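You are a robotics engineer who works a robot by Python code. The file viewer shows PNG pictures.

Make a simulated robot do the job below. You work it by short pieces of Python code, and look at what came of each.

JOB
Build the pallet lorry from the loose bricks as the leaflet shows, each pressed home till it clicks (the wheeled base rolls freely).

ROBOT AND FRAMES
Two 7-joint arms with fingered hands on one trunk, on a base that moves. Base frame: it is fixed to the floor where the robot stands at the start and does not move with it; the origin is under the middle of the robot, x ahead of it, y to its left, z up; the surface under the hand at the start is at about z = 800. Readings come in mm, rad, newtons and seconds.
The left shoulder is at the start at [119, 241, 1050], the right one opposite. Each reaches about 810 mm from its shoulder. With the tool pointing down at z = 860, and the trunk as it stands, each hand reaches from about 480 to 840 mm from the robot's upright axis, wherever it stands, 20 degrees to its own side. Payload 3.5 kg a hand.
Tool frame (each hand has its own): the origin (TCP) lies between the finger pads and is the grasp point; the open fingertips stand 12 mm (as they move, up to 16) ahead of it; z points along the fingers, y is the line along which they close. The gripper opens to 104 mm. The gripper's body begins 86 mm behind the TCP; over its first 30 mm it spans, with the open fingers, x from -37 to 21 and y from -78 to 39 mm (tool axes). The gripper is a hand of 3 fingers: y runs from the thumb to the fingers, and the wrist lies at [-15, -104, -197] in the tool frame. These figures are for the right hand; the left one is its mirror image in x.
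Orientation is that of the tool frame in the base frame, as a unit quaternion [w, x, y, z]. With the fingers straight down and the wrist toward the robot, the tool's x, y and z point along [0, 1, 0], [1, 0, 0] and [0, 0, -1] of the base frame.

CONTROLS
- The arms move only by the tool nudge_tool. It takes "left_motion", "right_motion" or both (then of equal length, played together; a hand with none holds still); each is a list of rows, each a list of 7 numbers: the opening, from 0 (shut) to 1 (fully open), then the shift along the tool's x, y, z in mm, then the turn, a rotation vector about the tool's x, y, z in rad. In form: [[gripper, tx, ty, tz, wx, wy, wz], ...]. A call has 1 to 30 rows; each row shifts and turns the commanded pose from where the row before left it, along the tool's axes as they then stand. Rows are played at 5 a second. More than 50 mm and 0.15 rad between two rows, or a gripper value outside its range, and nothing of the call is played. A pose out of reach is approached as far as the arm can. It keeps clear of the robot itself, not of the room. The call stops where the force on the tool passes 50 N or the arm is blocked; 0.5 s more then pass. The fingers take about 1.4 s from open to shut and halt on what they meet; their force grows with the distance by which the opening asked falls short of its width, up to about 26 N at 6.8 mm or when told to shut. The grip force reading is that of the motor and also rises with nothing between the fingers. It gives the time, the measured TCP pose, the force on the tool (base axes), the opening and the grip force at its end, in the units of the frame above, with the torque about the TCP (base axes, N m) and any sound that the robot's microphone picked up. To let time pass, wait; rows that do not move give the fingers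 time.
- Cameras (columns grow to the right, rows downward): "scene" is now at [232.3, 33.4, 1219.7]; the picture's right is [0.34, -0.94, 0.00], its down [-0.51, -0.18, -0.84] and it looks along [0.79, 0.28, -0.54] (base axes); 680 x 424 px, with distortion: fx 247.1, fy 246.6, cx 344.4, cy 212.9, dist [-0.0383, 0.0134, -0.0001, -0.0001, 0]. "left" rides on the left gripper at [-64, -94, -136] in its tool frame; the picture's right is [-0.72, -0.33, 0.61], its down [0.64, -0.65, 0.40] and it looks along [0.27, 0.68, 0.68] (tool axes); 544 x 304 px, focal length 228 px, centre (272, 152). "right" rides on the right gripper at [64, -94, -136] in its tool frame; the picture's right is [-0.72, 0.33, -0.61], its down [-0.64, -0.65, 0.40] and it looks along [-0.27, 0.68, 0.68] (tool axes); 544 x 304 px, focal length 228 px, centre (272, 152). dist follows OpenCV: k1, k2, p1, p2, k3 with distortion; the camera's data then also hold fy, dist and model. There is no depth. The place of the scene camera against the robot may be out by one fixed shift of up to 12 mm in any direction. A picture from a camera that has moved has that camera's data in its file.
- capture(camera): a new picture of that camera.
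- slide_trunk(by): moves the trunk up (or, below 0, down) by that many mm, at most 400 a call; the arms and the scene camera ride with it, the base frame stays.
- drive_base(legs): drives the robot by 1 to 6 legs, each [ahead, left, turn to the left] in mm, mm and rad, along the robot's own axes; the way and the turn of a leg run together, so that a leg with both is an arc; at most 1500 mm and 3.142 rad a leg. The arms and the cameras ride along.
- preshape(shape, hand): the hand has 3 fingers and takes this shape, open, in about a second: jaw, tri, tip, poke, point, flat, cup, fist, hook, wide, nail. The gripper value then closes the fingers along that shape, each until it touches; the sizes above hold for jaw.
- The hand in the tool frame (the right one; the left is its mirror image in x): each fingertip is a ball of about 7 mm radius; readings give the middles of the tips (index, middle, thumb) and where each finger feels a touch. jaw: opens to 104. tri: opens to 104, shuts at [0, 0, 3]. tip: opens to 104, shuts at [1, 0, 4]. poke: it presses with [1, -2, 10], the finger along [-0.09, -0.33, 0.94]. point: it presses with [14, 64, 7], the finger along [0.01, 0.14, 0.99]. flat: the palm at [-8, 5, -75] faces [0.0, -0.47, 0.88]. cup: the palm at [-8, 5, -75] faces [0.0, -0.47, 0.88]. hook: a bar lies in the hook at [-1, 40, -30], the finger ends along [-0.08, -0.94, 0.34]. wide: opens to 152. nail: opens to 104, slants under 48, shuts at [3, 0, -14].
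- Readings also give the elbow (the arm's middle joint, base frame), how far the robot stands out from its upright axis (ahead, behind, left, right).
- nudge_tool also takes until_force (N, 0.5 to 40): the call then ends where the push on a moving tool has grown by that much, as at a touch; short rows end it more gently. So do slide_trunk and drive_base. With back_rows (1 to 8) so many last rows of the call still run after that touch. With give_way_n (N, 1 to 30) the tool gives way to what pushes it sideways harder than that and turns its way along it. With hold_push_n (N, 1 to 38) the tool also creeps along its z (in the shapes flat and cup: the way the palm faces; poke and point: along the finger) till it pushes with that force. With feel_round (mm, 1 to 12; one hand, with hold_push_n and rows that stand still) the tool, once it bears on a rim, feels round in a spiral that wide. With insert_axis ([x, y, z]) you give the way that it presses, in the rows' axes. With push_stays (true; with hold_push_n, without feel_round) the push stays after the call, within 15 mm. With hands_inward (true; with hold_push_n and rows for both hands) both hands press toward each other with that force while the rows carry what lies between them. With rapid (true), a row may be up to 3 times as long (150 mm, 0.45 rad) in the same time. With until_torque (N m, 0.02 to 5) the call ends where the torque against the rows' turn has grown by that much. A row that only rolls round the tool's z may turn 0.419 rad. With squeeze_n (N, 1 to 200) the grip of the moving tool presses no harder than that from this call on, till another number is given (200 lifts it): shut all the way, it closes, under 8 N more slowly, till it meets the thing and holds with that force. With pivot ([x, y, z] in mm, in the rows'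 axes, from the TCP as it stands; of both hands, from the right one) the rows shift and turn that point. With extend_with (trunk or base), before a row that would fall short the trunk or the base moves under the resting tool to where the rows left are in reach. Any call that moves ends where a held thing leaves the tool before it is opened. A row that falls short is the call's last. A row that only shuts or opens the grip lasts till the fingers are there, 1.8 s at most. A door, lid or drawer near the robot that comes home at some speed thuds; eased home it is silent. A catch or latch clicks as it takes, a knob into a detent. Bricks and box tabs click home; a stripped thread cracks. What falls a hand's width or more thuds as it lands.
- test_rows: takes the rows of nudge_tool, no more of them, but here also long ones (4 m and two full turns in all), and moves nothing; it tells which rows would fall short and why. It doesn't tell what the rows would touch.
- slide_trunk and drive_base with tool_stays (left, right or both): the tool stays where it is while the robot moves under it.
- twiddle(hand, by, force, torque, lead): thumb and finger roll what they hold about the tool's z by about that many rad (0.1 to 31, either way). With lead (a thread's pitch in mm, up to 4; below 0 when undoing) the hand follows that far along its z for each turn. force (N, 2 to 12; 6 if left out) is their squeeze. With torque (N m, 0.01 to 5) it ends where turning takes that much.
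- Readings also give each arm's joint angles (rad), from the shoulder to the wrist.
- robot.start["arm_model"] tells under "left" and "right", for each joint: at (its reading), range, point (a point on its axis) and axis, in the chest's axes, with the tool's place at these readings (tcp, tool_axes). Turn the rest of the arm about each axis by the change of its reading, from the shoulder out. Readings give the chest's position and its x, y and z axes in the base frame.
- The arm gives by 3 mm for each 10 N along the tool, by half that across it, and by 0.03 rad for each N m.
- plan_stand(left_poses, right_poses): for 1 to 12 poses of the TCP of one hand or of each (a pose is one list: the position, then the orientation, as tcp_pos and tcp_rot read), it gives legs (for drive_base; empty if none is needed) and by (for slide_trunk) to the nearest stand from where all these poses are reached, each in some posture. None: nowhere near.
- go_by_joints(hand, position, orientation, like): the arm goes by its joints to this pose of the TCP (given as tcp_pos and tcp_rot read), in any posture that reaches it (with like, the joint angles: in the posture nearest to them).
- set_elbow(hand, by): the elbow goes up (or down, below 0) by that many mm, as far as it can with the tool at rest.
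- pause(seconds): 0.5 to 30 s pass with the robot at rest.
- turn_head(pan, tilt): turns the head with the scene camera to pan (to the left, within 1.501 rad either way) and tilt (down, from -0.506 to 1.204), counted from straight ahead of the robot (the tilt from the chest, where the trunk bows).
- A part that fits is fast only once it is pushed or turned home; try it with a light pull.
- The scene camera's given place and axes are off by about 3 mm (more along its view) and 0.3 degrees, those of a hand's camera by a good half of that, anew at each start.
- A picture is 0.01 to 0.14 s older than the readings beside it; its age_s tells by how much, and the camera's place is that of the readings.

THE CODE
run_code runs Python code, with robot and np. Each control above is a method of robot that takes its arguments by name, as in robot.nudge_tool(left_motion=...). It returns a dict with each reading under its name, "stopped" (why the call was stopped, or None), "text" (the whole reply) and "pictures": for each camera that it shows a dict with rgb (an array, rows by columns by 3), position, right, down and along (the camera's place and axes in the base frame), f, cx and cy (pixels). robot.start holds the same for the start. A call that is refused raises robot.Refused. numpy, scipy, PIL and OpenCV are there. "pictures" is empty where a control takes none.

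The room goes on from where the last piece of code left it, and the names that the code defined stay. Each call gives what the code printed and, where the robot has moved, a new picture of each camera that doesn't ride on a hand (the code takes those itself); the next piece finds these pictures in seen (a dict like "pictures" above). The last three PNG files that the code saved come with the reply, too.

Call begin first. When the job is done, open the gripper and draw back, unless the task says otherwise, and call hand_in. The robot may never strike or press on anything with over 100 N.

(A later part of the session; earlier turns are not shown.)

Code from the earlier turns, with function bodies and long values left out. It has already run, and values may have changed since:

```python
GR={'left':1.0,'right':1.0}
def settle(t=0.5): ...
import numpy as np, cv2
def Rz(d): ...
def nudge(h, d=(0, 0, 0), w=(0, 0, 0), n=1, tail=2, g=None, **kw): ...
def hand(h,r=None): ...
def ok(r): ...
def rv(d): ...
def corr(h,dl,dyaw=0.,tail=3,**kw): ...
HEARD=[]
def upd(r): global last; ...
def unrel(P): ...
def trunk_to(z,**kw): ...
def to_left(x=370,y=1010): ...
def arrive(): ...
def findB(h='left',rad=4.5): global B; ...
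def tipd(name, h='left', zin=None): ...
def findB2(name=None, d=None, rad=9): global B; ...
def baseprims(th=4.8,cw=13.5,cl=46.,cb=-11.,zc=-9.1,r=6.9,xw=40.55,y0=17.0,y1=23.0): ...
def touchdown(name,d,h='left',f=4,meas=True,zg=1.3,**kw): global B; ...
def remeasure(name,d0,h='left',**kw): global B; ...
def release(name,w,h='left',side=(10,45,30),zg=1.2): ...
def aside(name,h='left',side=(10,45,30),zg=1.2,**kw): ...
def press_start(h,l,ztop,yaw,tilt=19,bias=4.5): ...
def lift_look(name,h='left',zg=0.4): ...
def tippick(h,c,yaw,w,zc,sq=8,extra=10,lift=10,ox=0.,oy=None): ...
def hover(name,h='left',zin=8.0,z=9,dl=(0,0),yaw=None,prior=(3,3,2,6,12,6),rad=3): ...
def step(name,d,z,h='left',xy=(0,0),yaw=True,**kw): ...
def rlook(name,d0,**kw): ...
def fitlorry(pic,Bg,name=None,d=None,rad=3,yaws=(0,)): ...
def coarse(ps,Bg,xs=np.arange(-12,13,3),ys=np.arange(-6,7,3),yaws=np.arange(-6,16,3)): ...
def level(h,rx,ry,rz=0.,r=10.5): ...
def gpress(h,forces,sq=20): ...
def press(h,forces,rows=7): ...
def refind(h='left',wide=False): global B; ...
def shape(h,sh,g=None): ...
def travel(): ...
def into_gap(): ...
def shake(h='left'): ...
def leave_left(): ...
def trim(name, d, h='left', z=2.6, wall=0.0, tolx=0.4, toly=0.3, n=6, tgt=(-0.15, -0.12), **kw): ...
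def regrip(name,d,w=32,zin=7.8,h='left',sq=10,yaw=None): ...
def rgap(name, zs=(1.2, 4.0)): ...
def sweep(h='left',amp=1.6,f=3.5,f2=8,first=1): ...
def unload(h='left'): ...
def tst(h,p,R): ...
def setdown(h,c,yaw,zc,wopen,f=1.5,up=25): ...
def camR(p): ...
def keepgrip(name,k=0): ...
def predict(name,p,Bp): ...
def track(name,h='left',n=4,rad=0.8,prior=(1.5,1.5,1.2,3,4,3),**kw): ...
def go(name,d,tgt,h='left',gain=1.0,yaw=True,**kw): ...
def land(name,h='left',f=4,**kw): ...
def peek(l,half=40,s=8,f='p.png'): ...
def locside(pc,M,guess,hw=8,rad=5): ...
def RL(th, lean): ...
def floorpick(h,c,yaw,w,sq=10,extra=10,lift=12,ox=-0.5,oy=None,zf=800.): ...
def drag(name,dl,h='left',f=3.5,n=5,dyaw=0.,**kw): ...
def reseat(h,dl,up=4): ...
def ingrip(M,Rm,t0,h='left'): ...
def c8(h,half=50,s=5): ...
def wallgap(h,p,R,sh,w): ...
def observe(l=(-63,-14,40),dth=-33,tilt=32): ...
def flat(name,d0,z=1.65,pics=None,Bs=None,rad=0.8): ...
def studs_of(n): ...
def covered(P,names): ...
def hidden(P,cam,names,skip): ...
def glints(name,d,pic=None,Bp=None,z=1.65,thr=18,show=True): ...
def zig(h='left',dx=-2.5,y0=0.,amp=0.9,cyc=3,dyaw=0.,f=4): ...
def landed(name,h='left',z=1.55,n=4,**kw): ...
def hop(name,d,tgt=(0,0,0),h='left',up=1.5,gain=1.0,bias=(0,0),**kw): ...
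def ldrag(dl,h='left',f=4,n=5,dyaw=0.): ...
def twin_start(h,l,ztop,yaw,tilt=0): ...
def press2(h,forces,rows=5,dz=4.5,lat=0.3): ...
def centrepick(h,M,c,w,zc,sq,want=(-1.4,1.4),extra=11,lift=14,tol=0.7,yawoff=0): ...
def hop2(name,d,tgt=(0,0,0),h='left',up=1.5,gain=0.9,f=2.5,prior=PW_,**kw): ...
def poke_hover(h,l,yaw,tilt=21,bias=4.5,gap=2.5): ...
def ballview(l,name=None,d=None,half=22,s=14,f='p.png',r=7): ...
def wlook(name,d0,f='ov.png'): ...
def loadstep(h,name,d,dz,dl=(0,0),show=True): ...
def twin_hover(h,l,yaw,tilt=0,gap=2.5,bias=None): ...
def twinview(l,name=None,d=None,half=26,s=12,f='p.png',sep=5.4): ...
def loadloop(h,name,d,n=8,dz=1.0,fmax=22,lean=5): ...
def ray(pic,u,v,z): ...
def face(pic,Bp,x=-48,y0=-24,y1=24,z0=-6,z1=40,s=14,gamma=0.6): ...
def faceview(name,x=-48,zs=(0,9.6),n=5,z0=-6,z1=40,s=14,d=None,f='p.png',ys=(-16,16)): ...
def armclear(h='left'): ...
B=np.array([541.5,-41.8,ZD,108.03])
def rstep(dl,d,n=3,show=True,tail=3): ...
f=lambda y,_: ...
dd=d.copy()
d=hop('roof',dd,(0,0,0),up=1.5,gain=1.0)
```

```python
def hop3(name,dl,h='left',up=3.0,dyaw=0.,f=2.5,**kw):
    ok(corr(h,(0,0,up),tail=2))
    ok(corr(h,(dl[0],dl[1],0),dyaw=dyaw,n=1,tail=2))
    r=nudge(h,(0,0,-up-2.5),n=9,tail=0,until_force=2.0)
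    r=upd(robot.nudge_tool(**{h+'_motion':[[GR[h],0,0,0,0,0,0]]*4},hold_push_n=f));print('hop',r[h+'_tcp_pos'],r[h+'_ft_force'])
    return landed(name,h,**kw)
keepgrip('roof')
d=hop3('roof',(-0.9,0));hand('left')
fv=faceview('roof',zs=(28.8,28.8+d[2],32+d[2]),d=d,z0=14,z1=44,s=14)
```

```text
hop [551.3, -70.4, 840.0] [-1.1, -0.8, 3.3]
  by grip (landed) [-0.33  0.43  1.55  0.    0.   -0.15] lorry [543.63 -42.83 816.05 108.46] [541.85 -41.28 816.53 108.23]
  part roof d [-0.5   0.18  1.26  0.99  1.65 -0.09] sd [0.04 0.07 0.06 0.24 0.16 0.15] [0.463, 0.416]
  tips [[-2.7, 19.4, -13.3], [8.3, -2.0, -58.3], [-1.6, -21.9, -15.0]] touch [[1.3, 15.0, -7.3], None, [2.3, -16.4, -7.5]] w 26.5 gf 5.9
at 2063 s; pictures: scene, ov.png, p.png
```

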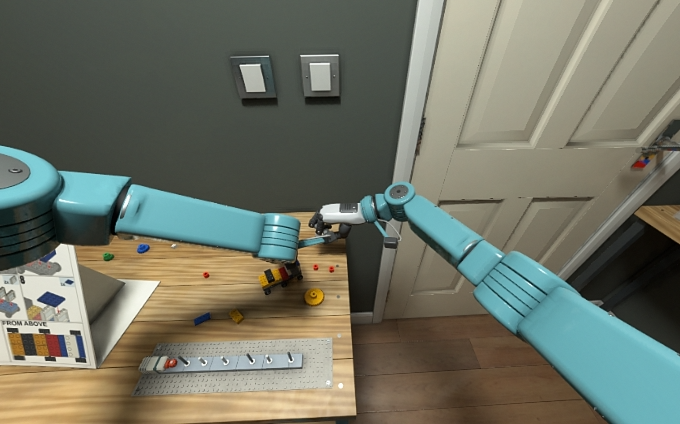

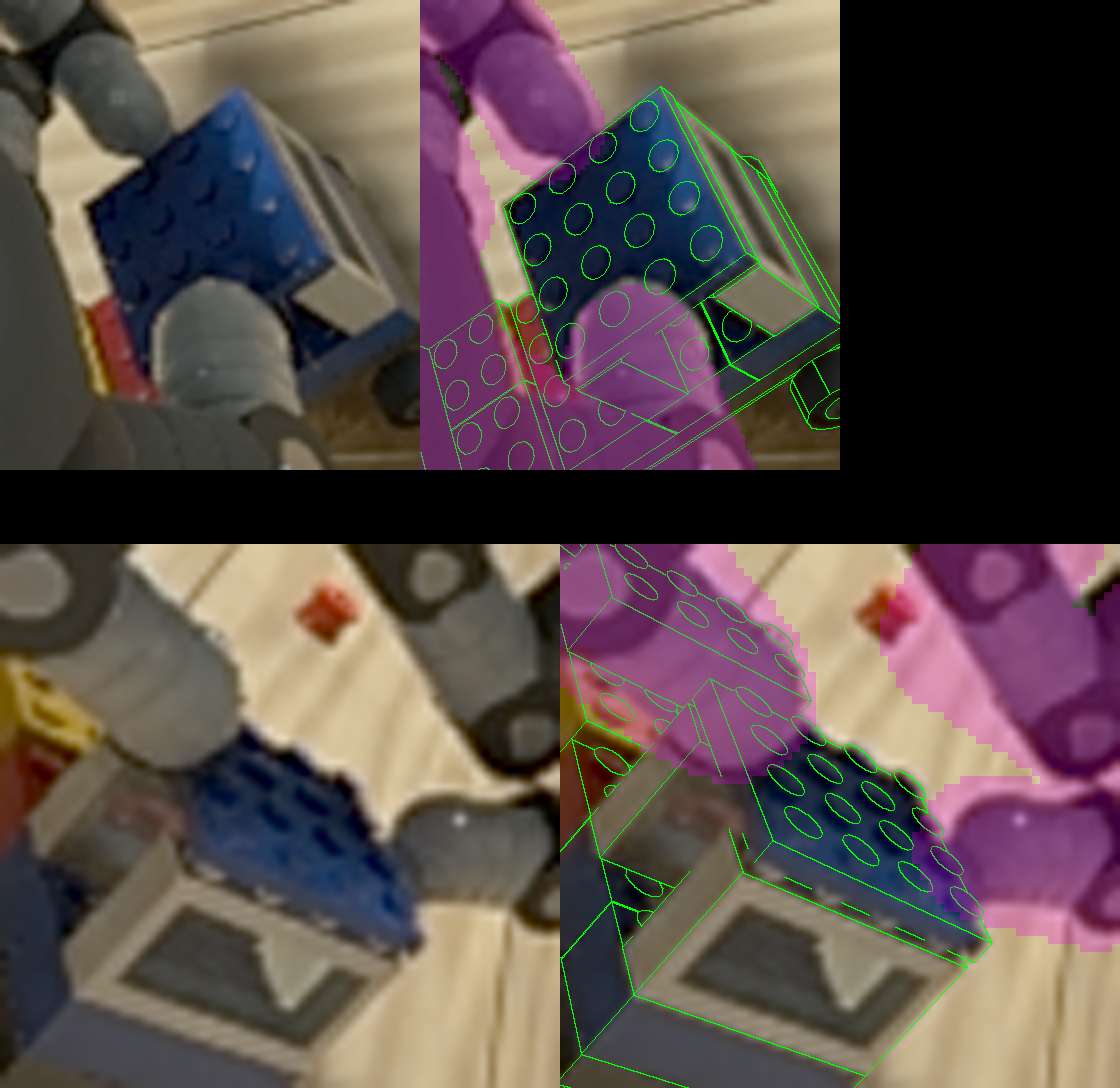

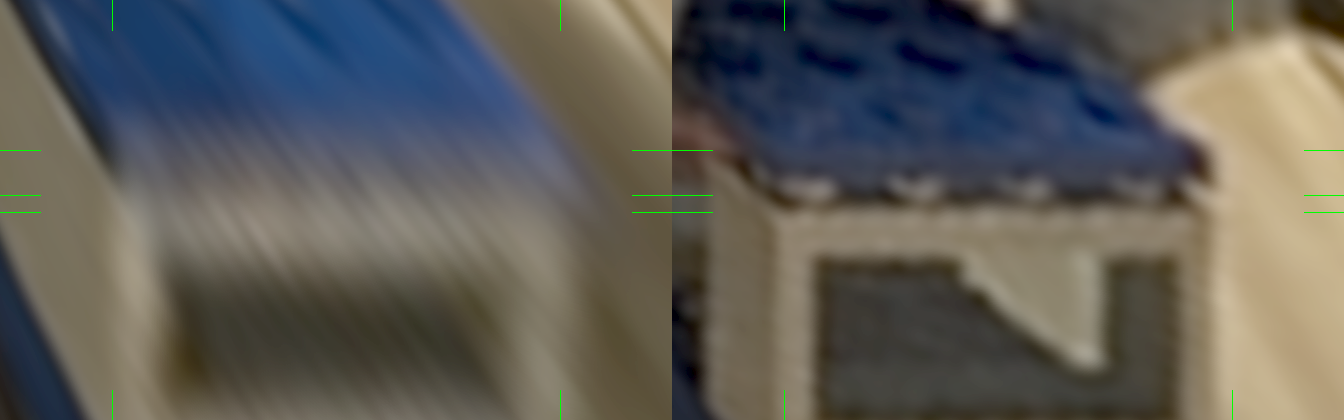

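```python
keepgrip('roof')
ldrag((0,-1.5),f=3,n=4);hand('left')
d=landed('roof',z=1.3)
fv=faceview('roof',zs=(28.8,28.8+d[2],32+d[2]),d=d,z0=14,z1=44,s=14)
```

```text
drag [552.8, -72.5, 840.1] [-0.23  1.59  3.  ] None
  tips [[-1.6, 20.6, -14.2], [8.3, -2.0, -58.3], [-1.6, -21.9, -15.0]] touch [[1.1, 14.5, -7.9], None, [1.5, -17.4, -8.3]] w 26.8 gf 5.9
  by grip (landed) [-0.47  0.01  1.3   0.    0.   -0.25] lorry [544.19 -44.29 816.08 108.59] [542.07 -41.87 817.19 108.26]
  part roof d [-0.41 -0.13  0.95  0.99  1.74 -0.23] sd [0.04 0.07 0.06 0.22 0.17 0.14] [0.472, 0.427]
at 2065 s; pictures: scene, ov.png, p.png
```

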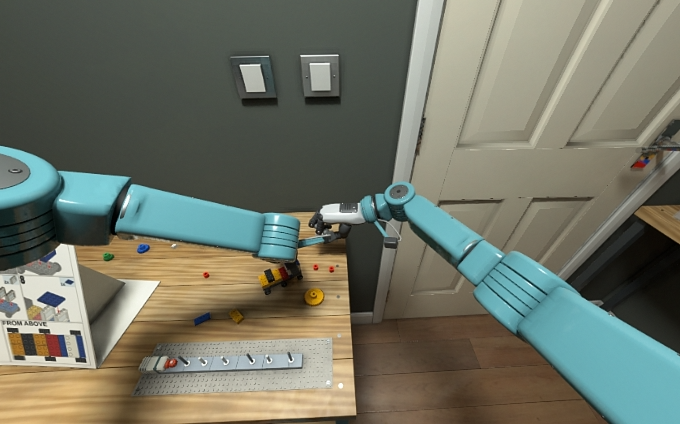

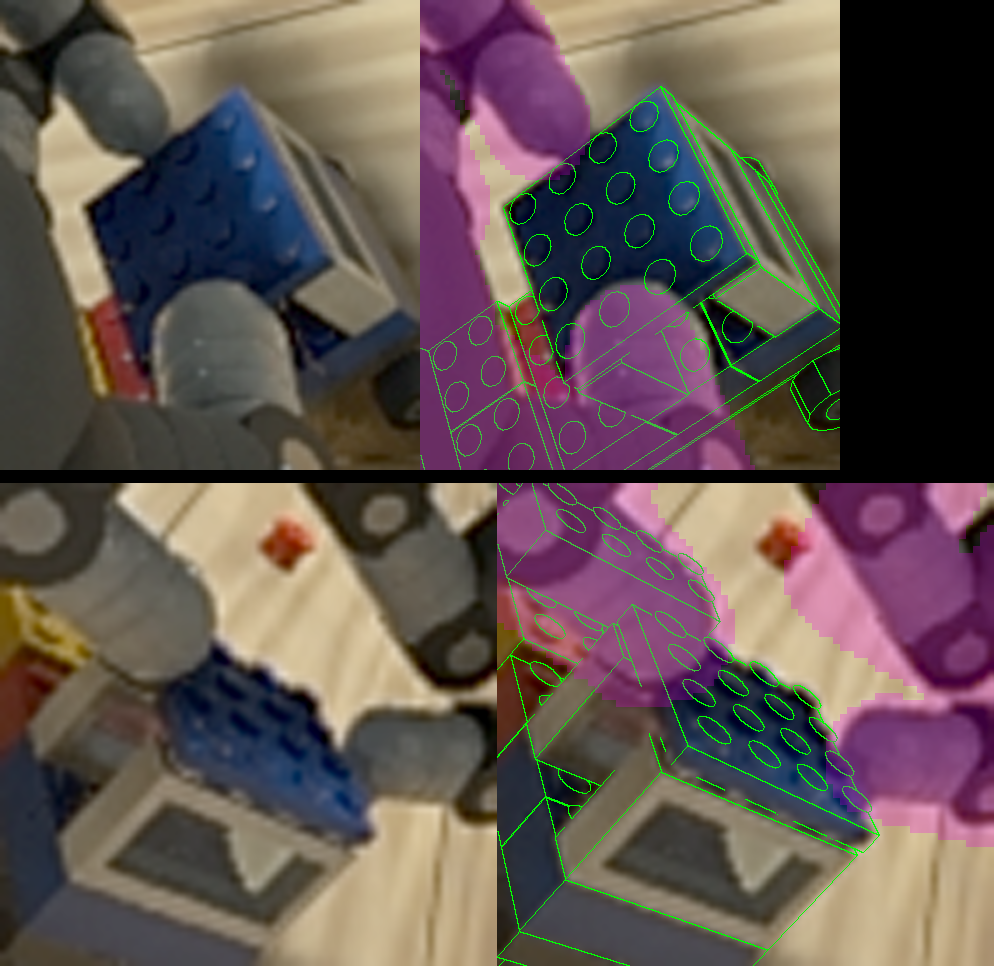

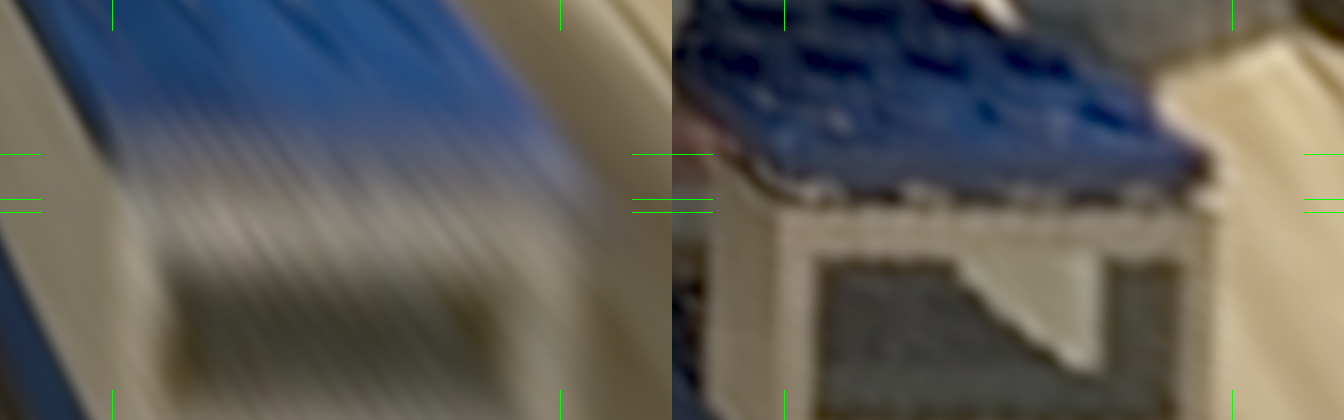

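```python
ldrag((0,1.0),f=2.5,n=3);unload()
d=release('roof',42)
g=glints('roof',d,z=1.3)
fv=faceview('roof',zs=(28.8,28.8+d[2],32+d[2]),d=d,z0=14,z1=44,s=14)
```

```text
drag [552.6, -72.5, 840.0] [-0.05  0.9   2.35] None
  tips [[-1.1, 28.1, -13.5], [9.1, -4.0, -47.0], [-1.0, -28.6, -15.1]] touch None w 42.1 gf 0.0
  lorry by left [542.96 -43.63 816.08 108.92] [0.04 0.05 0.16 0.03] [0.424]
  lorry by right [542.02 -39.56 815.55 108.89] [0.04 0.16 0.09 0.06] [0.38]
  part roof d [ 0.6  -0.56  1.02  1.22  1.01 -0.27] sd [0.03 0.03 0.05 0.16 0.17 0.12] [0.491, 0.332]
  glints: n 16 5 ref med err 0.32 part rms 0.42 -> dx,dy,yaw [0.4  0.1  0.34]
at 2073 s; pictures: scene, ov.png, p.png
```

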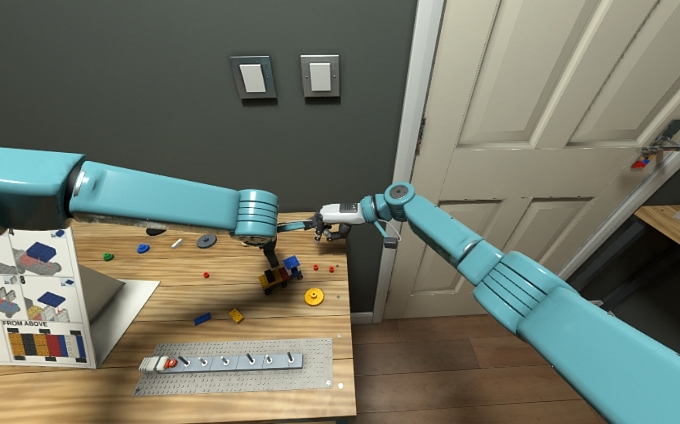

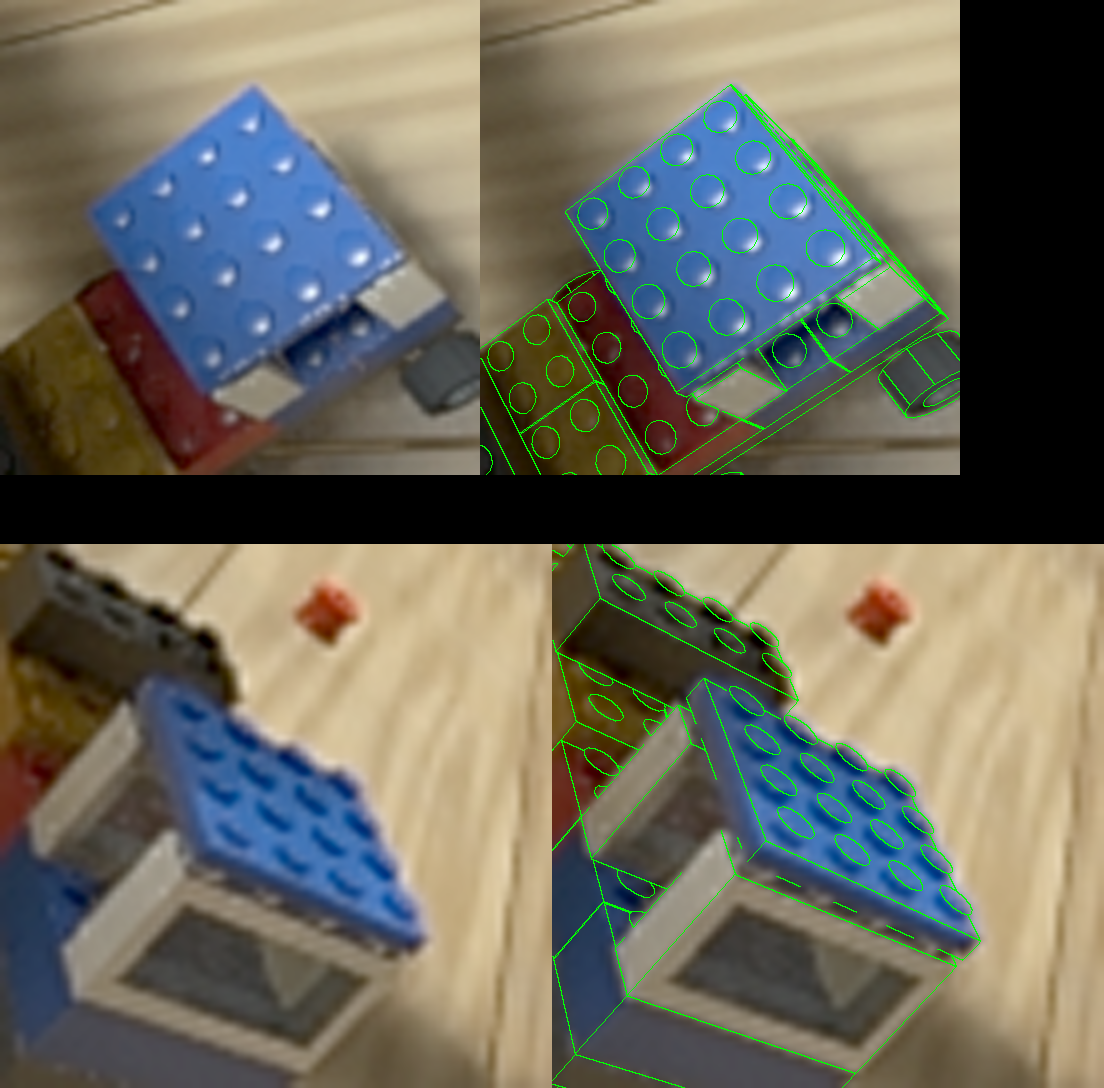

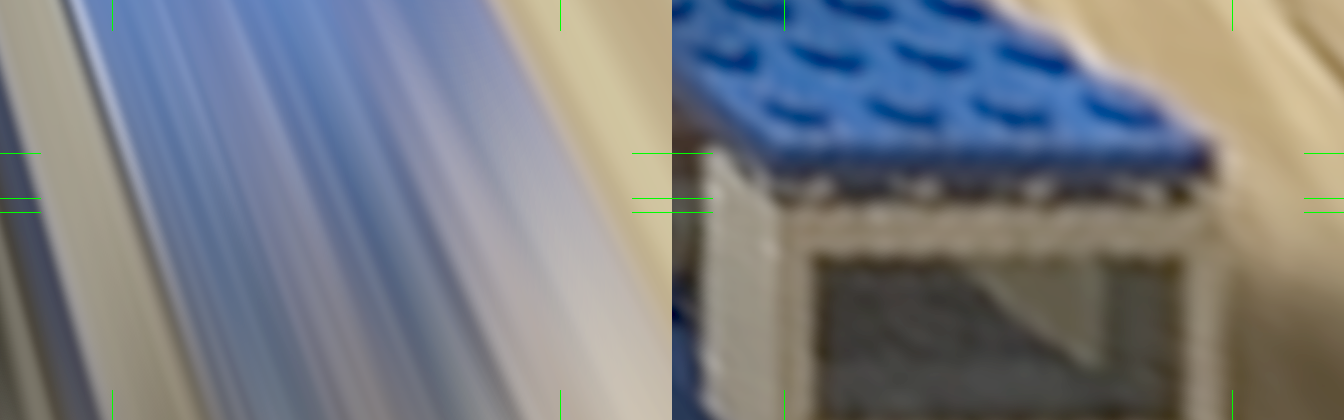

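```python
dR=d.copy()
ok(nudge('left',(0,0,15),n=1))
shape('left','tip');r=nudge('left',g=0,tail=6,squeeze_n=6);hand('left')
twin_hover('left',(-31.5,0,32+1.3+1.7),B[3]-80,gap=2.5)
twinview((-31.5,0,32+1.3+1.7+2.5+7),'roof',dR)
```

```text
tips [[-2.5, 3.7, 3.5], [9.6, -3.7, -57.8], [-0.4, -6.3, 3.4]] touch None w 0.0 gf 6.0
chk left [(58.6, 'otherhand'), (60.1, 'ygear'), (64.5, 'bush1'), (93.9, 'bush2')]
[550.5, -72.0, 867.6] [551.19 -71.27 865.8 ]
  tips [[-2.5, 3.7, 3.5], [9.6, -3.7, -57.8], [-0.4, -6.3, 3.4]] touch None w 0.0 gf 5.8
left [542.89 -42.81 815.36 108.66]
  picture right = [-0.73 -0.68  0.  ]
right [541.86 -40.5  816.1  108.73]
  picture right = [-0.57 -0.82  0.  ]
at 2084 s; pictures: scene, p.png
```

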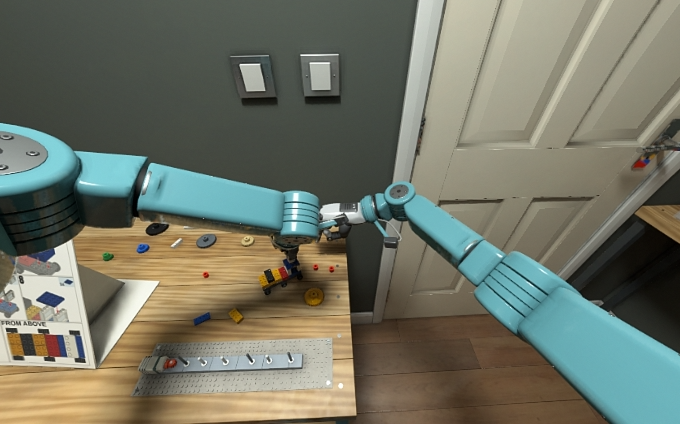

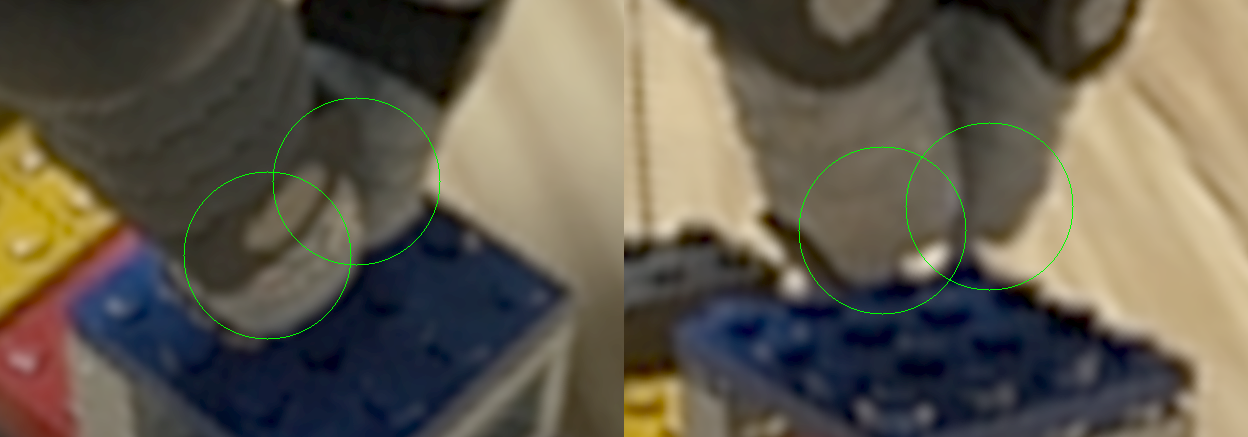

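```python
ok(corr('left',(-0.5,-1.0,-2),n=2,tail=1))
r=nudge('left',(0,0,-6),n=10,tail=0,until_force=1.8);print(r['left_tcp_pos'],r['stopped'] is not None);r=settle();print(r['left_mean force']);hand('left')
def lstep(name,dl,d,n=3,show=True,tail=3,h='left',meas=True,prior=(1,1,1,3,3,1.5)):
    n0=len(HEARD);r=nudge(h,Rz(B[3])@np.array(dl,float),n=n,tail=tail);RB=Rz(B[3]).T;F=RB@np.array(r[h+'_mean force'])
    print('L',r[h+'_tcp_pos'],np.round(F,1),r[h+'_fingertips'][0],r[h+'_fingertips'][2],r.get(h+'_touch'),'gf',r[h+'_grip_force'],r['stopped'])
    if meas: d=remeasure(name,d,h='left',prior=prior,rad=1.0,show=show)
    return d,F,len(HEARD)>n0
d=np.array([0,0,1.2,0,0,0.])
for i in range(5):
    d,F,ck=lstep('roof',(0,0,-1.5),d)
    if ck or np.hypot(*F[:2])>max(2.5,0.3*F[2]) or abs(d[0])>1.3 or abs(d[1])>1.3: break
fv=faceview('roof',zs=(28.8,28.8+d[2],32+d[2]),d=d,z0=14,z1=44,s=14)
```

```text
[553.3, -71.8, 861.2] True
[0.63, -0.22, 1.43]
  tips [[-1.1, 4.6, 4.9], [7.8, -3.3, -54.1], [-0.4, -6.3, 3.4]] touch None w 0.0 gf 6.2
L [552.9, -72.2, 861.4] [ 0.1 -0.1  2.7] [-2.4, 5.6, 3.6] [1.1, -4.4, 2.7] None gf 6.0 None
  lorry by left [542.81 -42.73 815.34 108.59] [0.03 0.06 0.09 0.04] [0.384]
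  lorry by right [541.86 -39.95 815.89 108.72] [0.04 0.15 0.09 0.05] [0.453]
  part roof d [-0.03  0.38  1.55  1.68 -0.44  0.89] sd [0.09 0.08 0.12 0.33 0.41 0.32] [0.352, 0.438]
L [552.8, -73.4, 861.4] [-0.2  1.4  6. ] [-2.7, 3.3, 3.6] [0.1, -5.8, 3.8] None gf 6.3 None
  lorry by left [543.09 -43.83 815.92 108.55] [0.03 0.06 0.09 0.04] [0.384]
  lorry by right [542.16 -40.69 815.9  108.8 ] [0.04 0.17 0.09 0.05] [0.454]
  part roof d [-0.    0.42  1.43  1.61 -0.16  1.19] sd [0.1  0.09 0.13 0.31 0.47 0.3 ] [0.326, 0.422]
L [553.0, -73.2, 861.4] [-0.2  1.3  8.1] [-2.7, 3.3, 3.6] [1.0, -7.0, 4.1] [None, None, [-1.1, -6.6, 9.0]] gf 6.3 None
  lorry by left [543.19 -43.9  815.92 108.59] [0.03 0.06 0.1  0.04] [0.382]
  lorry by right [542.07 -41.15 816.18 108.69] [0.04 0.16 0.09 0.06] [0.453]
  part roof d [ 0.2   0.46  1.55  1.64 -1.4   1.54] sd [0.11 0.1  0.15 0.3  0.53 0.32] [0.317, 0.431]
L [553.3, -74.7, 860.4] [-0.1  1.1 11.6] [-2.7, 3.3, 3.6] [1.0, -7.0, 4.1] [None, None, [-0.7, -8.2, 9.7]] gf 5.9 None
  lorry by left [543.12 -45.27 814.95 108.46] [0.03 0.06 0.1  0.04] [0.388]
  lorry by right [543.32 -41.22 816.43 108.74] [0.04 0.17 0.09 0.05] [0.444]
  part roof d [ 0.33  0.31  1.34  1.04 -1.47  1.61] sd [0.1  0.09 0.14 0.33 0.55 0.32] [0.316, 0.427]
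L [553.1, -74.7, 860.2] [ 0.2  0.8 13. ] [-2.7, 3.3, 3.6] [1.0, -7.0, 4.1] [None, None, [-0.3, -8.3, 9.5]] gf 6.0 None
  lorry by left [543.05 -45.19 815.01 108.55] [0.03 0.06 0.1  0.04] [0.389]
  lorry by right [543.26 -41.1  816.42 108.71] [0.04 0.16 0.09 0.05] [0.457]
  part roof d [ 0.22  0.48  1.44  0.76 -1.63  1.49] sd [0.1  0.11 0.15 0.33 0.49 0.31] [0.324, 0.435]
at 2096 s; pictures: scene, ov.png, p.png
```

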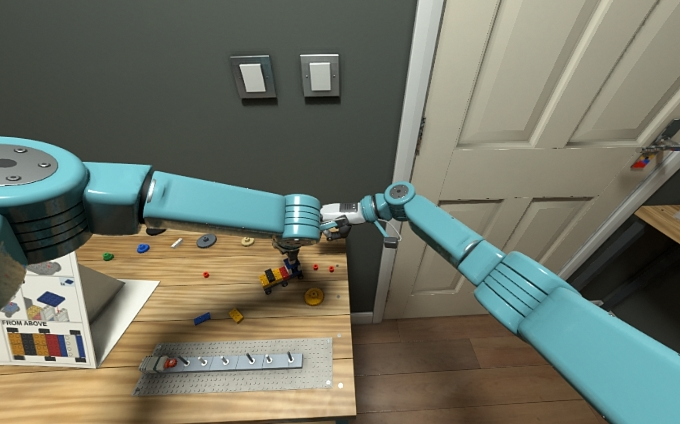

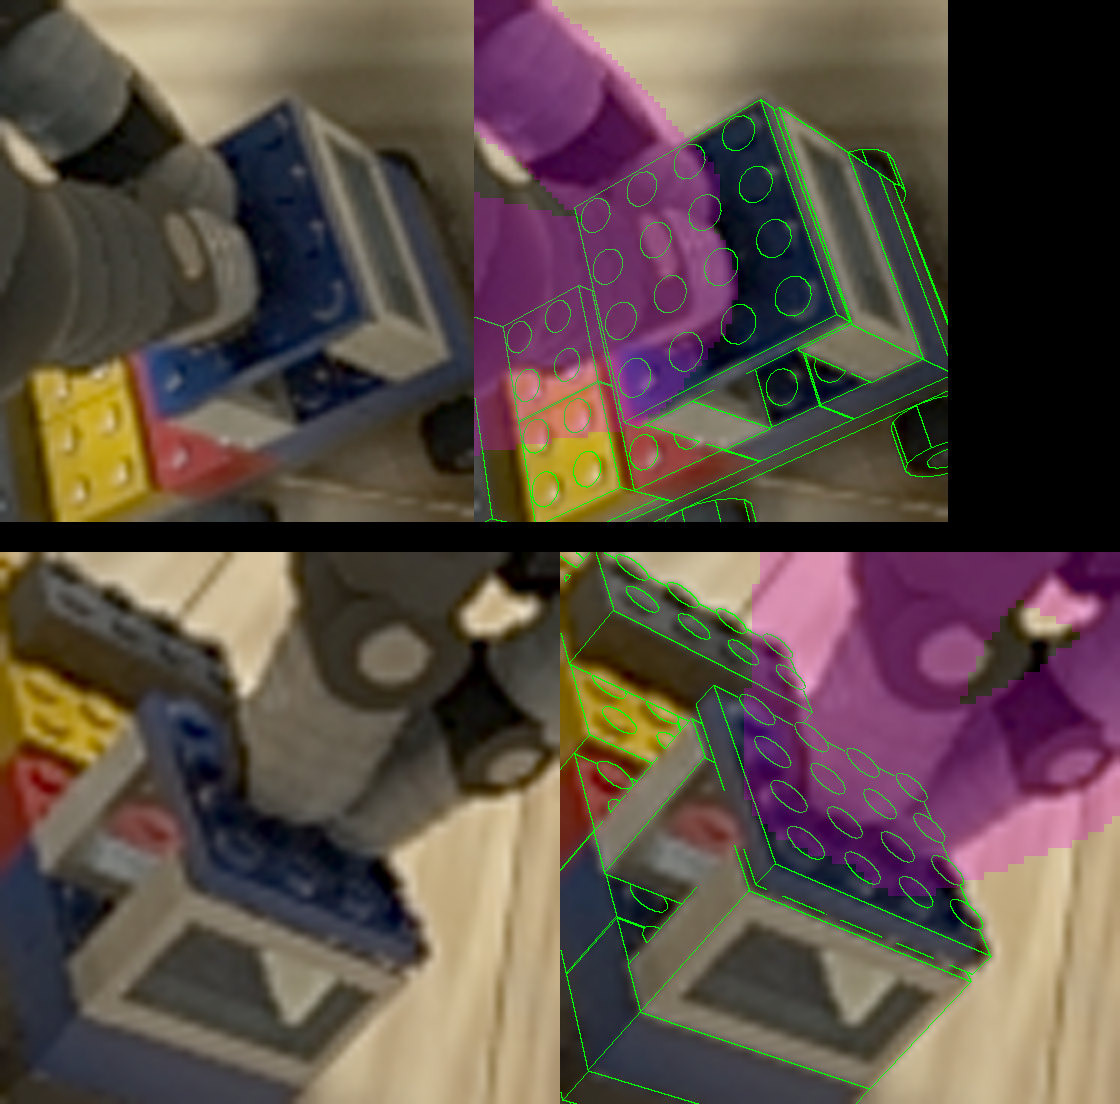

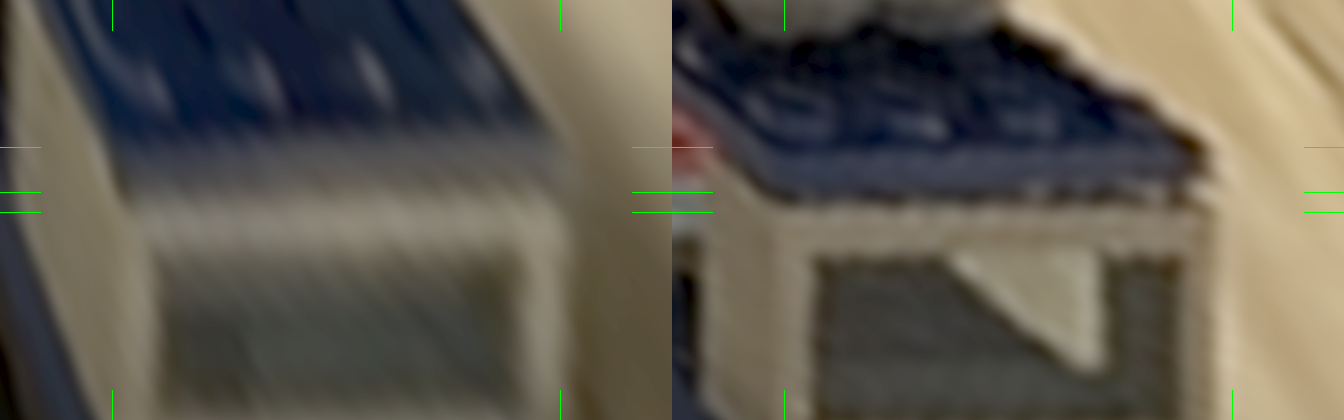

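```python
for i in range(7):
    d,F,ck=lstep('roof',(0,float(np.clip(0.15*F[1],-0.4,0.4)),-1.5),d)
    if ck or np.hypot(*F[:2])>max(2.5,0.25*F[2]) or abs(d[0])>1.3 or abs(d[1])>1.3 or F[2]>27: break
fv=faceview('roof',zs=(28.8,28.8+d[2],32+d[2]),d=d,z0=14,z1=44,s=14)
```

```text
L [553.2, -73.8, 861.3] [ 0.   1.  14.7] [-2.7, 3.3, 3.6] [0.7, -7.4, 3.4] [None, None, [-1.6, -7.9, 9.5]] gf 5.8 None
  lorry by left [544.54 -44.46 816.46 108.4 ] [0.03 0.06 0.1  0.04] [0.373]
  lorry by right [543.32 -41.46 816.54 108.69] [0.04 0.15 0.09 0.05] [0.443]
  part roof d [ 0.25  0.43  1.05 -0.19 -1.89  2.2 ] sd [0.08 0.09 0.12 0.31 0.47 0.27] [0.303, 0.414]
L [552.8, -74.2, 861.1] [-0.1  1.5 16.6] [-3.2, 2.8, 4.1] [1.7, -6.0, 2.9] [None, None, [-2.3, -4.9, 9.2]] gf 6.2 None
  lorry by left [544.37 -44.45 816.11 108.43] [0.03 0.07 0.1  0.04] [0.374]
  lorry by right [543.26 -41.22 816.44 108.7 ] [0.04 0.16 0.09 0.06] [0.449]
  part roof d [ 0.52  0.14  0.71 -0.62 -1.52  1.18] sd [0.09 0.09 0.12 0.29 0.42 0.28] [0.296, 0.419]
L [553.7, -73.6, 861.0] [ 0.1  1.2 20.5] [-1.9, 3.6, 3.9] [1.1, -7.6, 2.9] [[-2.9, 4.3, 8.5], None, [-0.6, -7.4, 10.0]] gf 5.8 None
  lorry by left [543.88 -43.68 815.43 108.49] [0.03 0.07 0.1  0.04] [0.394]
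  lorry by right [543.86 -41.88 816.3  108.66] [0.04 0.16 0.09 0.05] [0.428]
  part roof d [-0.08  0.27  0.49  0.85 -1.37  1.49] sd [0.06 0.08 0.11 0.24 0.42 0.2 ] [0.318, 0.426]
L [552.8, -73.8, 861.3] [ 0.1  1.9 22.2] [-1.9, 3.6, 3.9] [0.6, -6.5, 3.4] [None, None, [-2.1, -7.0, 10.3]] gf 6.2 None
  lorry by left [544.4  -44.99 815.74 108.6 ] [0.03 0.06 0.09 0.04] [0.393]
  lorry by right [543.29 -42.69 816.17 108.72] [0.04 0.16 0.09 0.06] [0.431]
  part roof d [ 0.31  0.23  0.39  0.83 -1.38  1.44] sd [0.09 0.09 0.12 0.25 0.43 0.26] [0.302, 0.418]
L [552.6, -73.5, 861.0] [-0.2  2.7 24.3] [-1.9, 3.6, 3.9] [0.9, -4.5, 3.2] [None, None, [-0.7, -7.9, 10.0]] gf 6.6 None
  lorry by left [543.77 -44.29 815.93 108.5 ] [0.03 0.06 0.09 0.04] [0.386]
  lorry by right [543.06 -42.24 816.5  108.69] [0.04 0.16 0.09 0.05] [0.424]
  part roof d [ 0.52  0.09 -0.11  1.55 -1.01  1.57] sd [0.08 0.08 0.11 0.25 0.4  0.27] [0.323, 0.412]
L [553.2, -74.7, 860.1] [-0.   3.4 28. ] [-1.9, 3.6, 3.9] [0.9, -4.5, 3.2] [None, None, [-2.4, -6.4, 9.4]] gf 5.8 None
  lorry by left [543.53 -45.67 816.4  108.53] [0.03 0.06 0.09 0.04] [0.396]
  lorry by right [543.46 -43.24 816.55 108.74] [0.04 0.15 0.08 0.05] [0.43]
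  part roof d [-0.18  0.34  0.35  2.18 -2.02  1.37] sd [0.05 0.08 0.12 0.23 0.43 0.19] [0.32, 0.426]
at 2108 s; pictures: scene, ov.png, p.png
```

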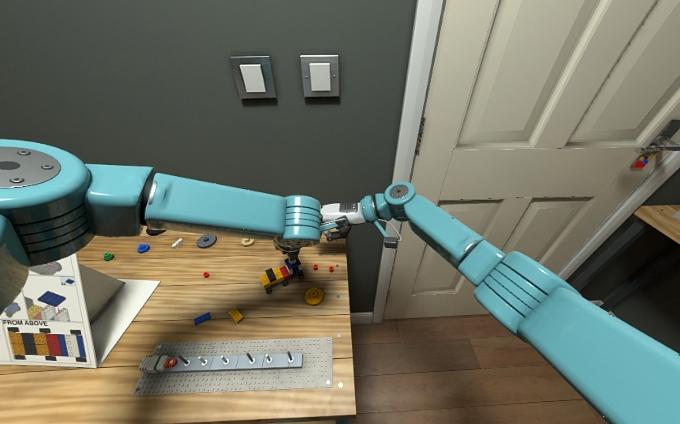

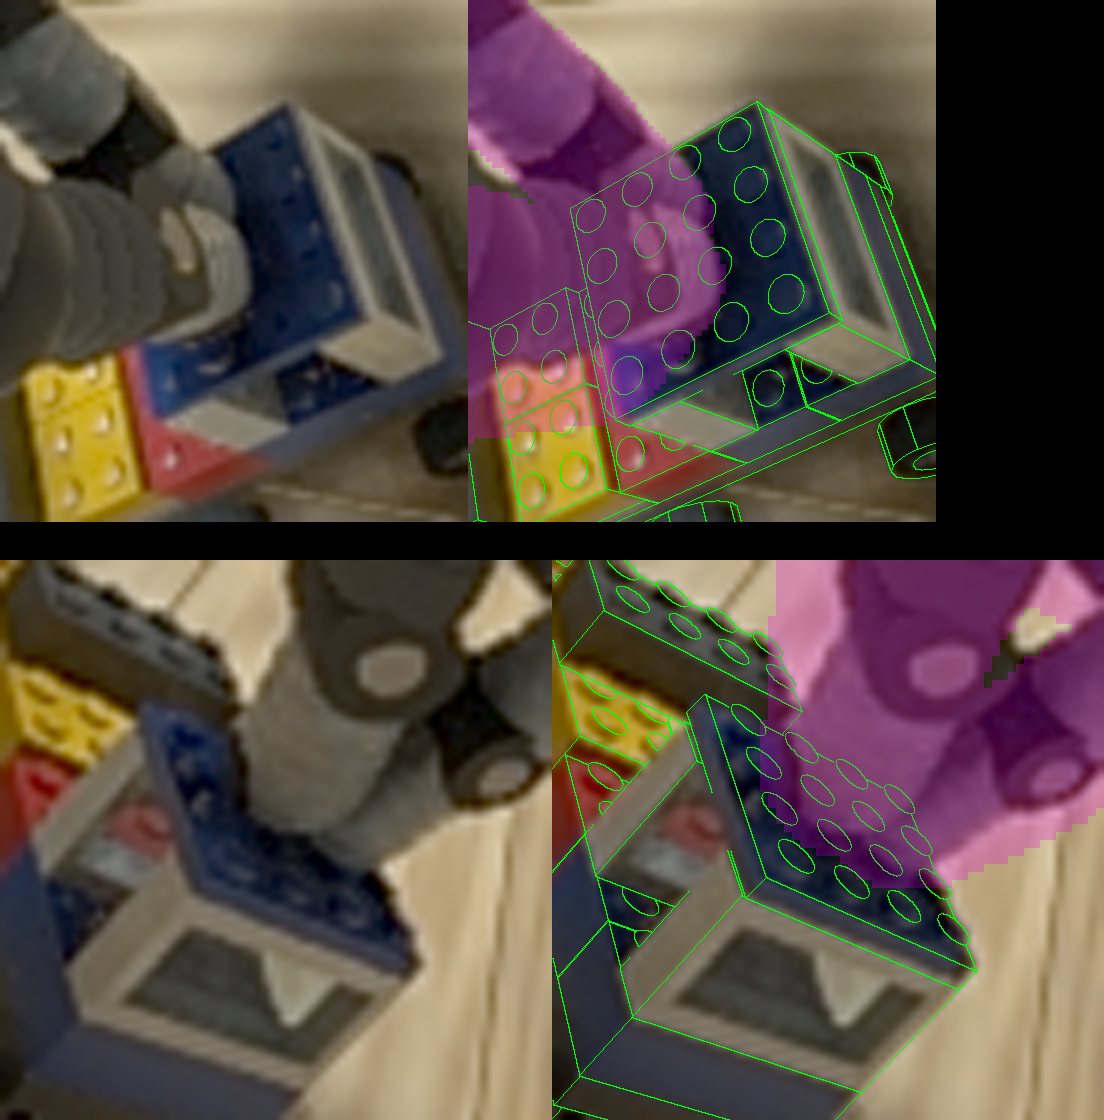

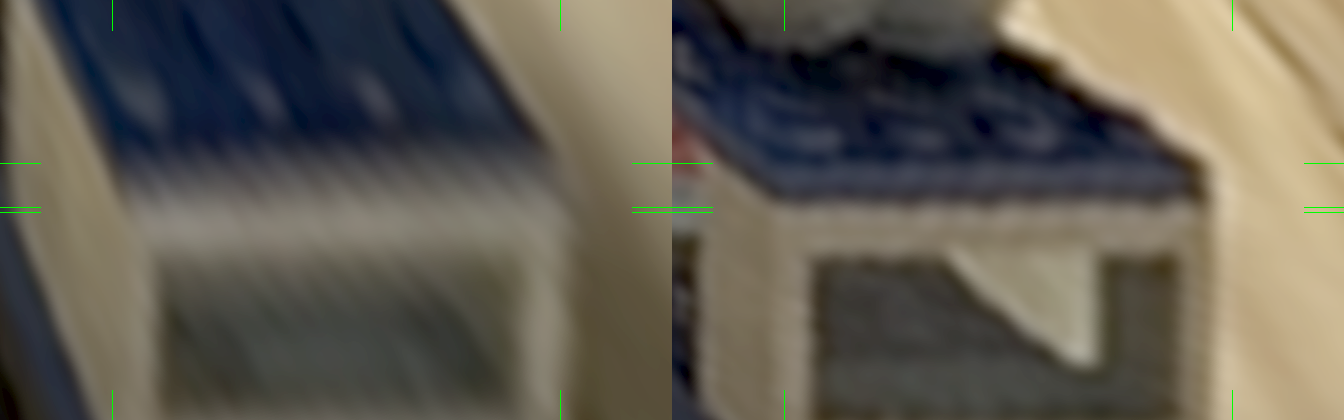

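```python
for i in range(3):
    d,F,ck=lstep('roof',(0,float(np.clip(0.2*F[1],-0.7,0.7)),-1.3),d)
    if ck or np.hypot(*F[:2])>max(2.5,0.2*F[2]) or abs(d[0])>1.3 or abs(d[1])>1.3 or F[2]>33: break
print(ck)
```

```text
L [553.0, -74.8, 860.1] [-0.2  3.  29.7] [-2.0, 4.7, 2.8] [0.9, -4.5, 3.2] [None, None, [-2.5, -6.0, 9.6]] gf 6.3 None
  lorry by left [543.71 -45.73 816.19 108.47] [0.03 0.06 0.09 0.04] [0.394]
  lorry by right [543.34 -43.57 816.7  108.71] [0.04 0.16 0.09 0.05] [0.429]
  part roof d [ 0.37  0.21  0.09  1.69 -1.87  1.54] sd [0.07 0.08 0.1  0.23 0.43 0.25] [0.331, 0.426]
L [553.2, -75.0, 860.1] [-0.1  3.1 31. ] [-2.0, 4.7, 2.8] [0.9, -4.5, 3.2] [None, None, [-2.3, -5.6, 9.8]] gf 5.9 None
  lorry by left [543.76 -45.86 816.24 108.48] [0.03 0.06 0.09 0.04] [0.395]
  lorry by right [543.86 -43.5  815.17 108.81] [0.04 0.15 0.08 0.05] [0.431]
  part roof d [ 0.37  0.28  0.12  1.7  -0.98  1.19] sd [0.09 0.08 0.1  0.23 0.4  0.32] [0.333, 0.434]
L [553.5, -77.2, 860.7] [ 0.3  2.9 33.3] [-2.0, 4.7, 2.8] [0.9, -4.5, 3.2] [None, None, [-2.6, -6.3, 10.3]] gf 6.3 None
  lorry by left [545.65 -47.58 816.23 108.43] [0.03 0.06 0.09 0.04] [0.399]
  lorry by right [543.92 -44.21 815.44 108.79] [0.04 0.15 0.08 0.05] [0.427]
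  part roof d [-0.15  0.3   0.25  1.76 -1.39  1.02] sd [0.06 0.09 0.11 0.25 0.36 0.19] [0.307, 0.434]
False
at 2112 s; pictures: scene, ov.png
```

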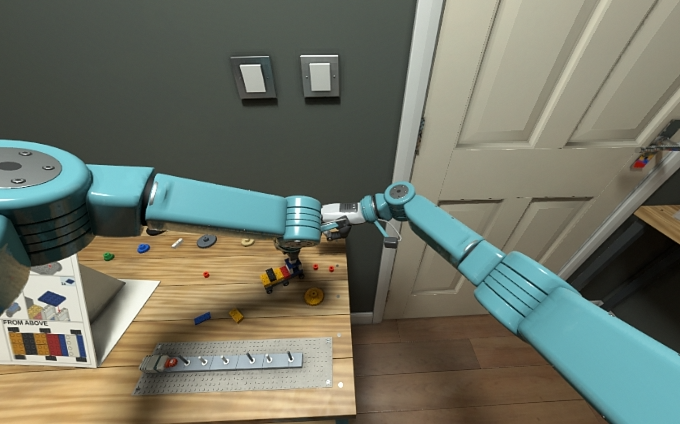

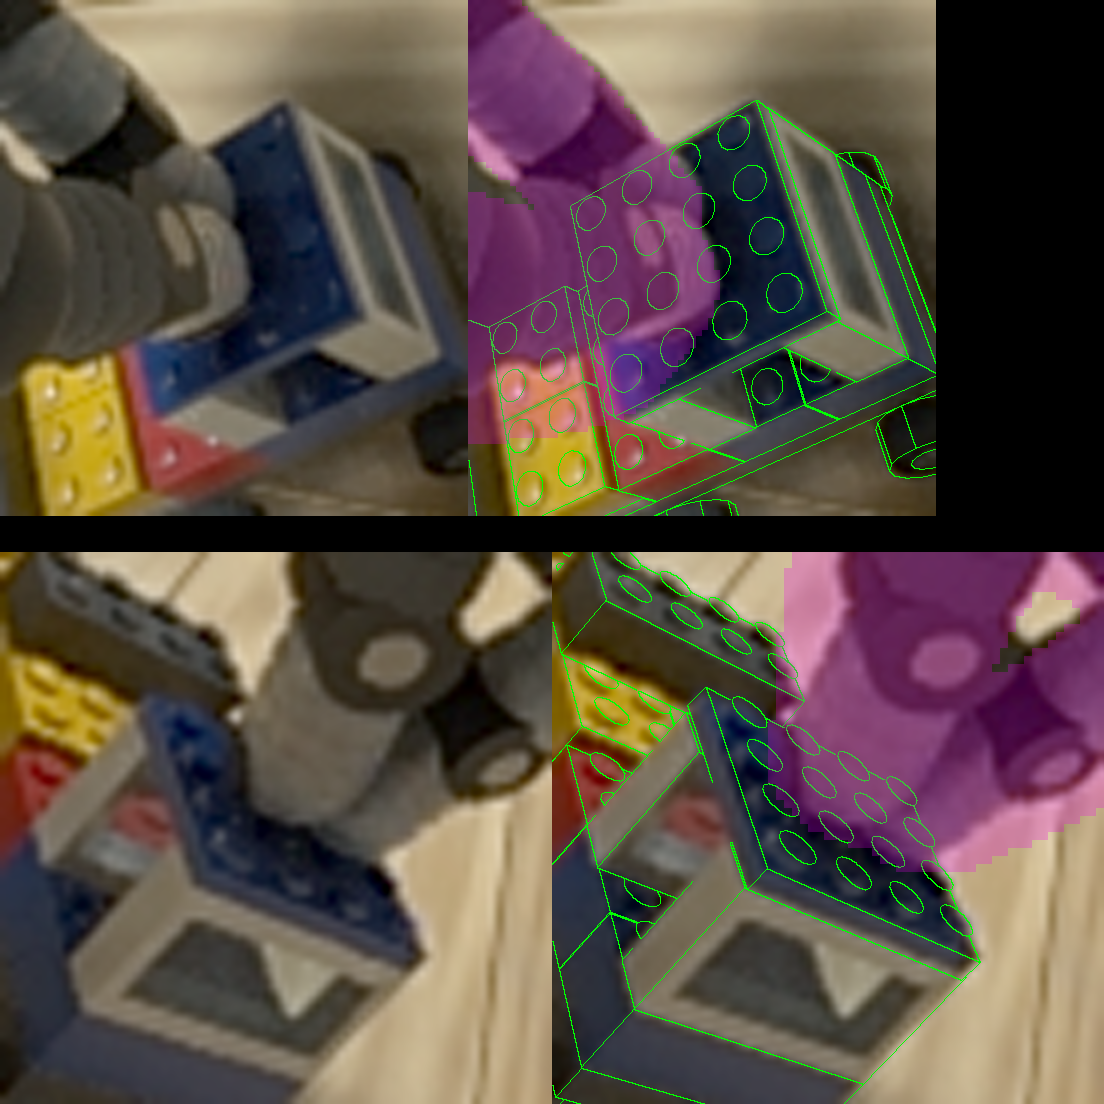

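```python
ok(nudge('left',(0,0,20),n=12,tail=0));d=lift_look('roof',zg=0.4)
peek((-32,0,26),half=28,s=12,f='p.png')
```

```text
lorry by left [544.21 -45.45 815.59 108.79] [0.03 0.05 0.11 0.03] [0.445]
  lorry by right [542.7  -42.17 815.86 108.87] [0.04 0.14 0.08 0.05] [0.362]
  part roof d [ 0.32 -0.54 -0.19  1.29 -0.09  0.16] sd [0.02 0.03 0.04 0.14 0.14 0.11] [0.467, 0.34]
at 2122 s; pictures: scene, ov.png, p.png
```

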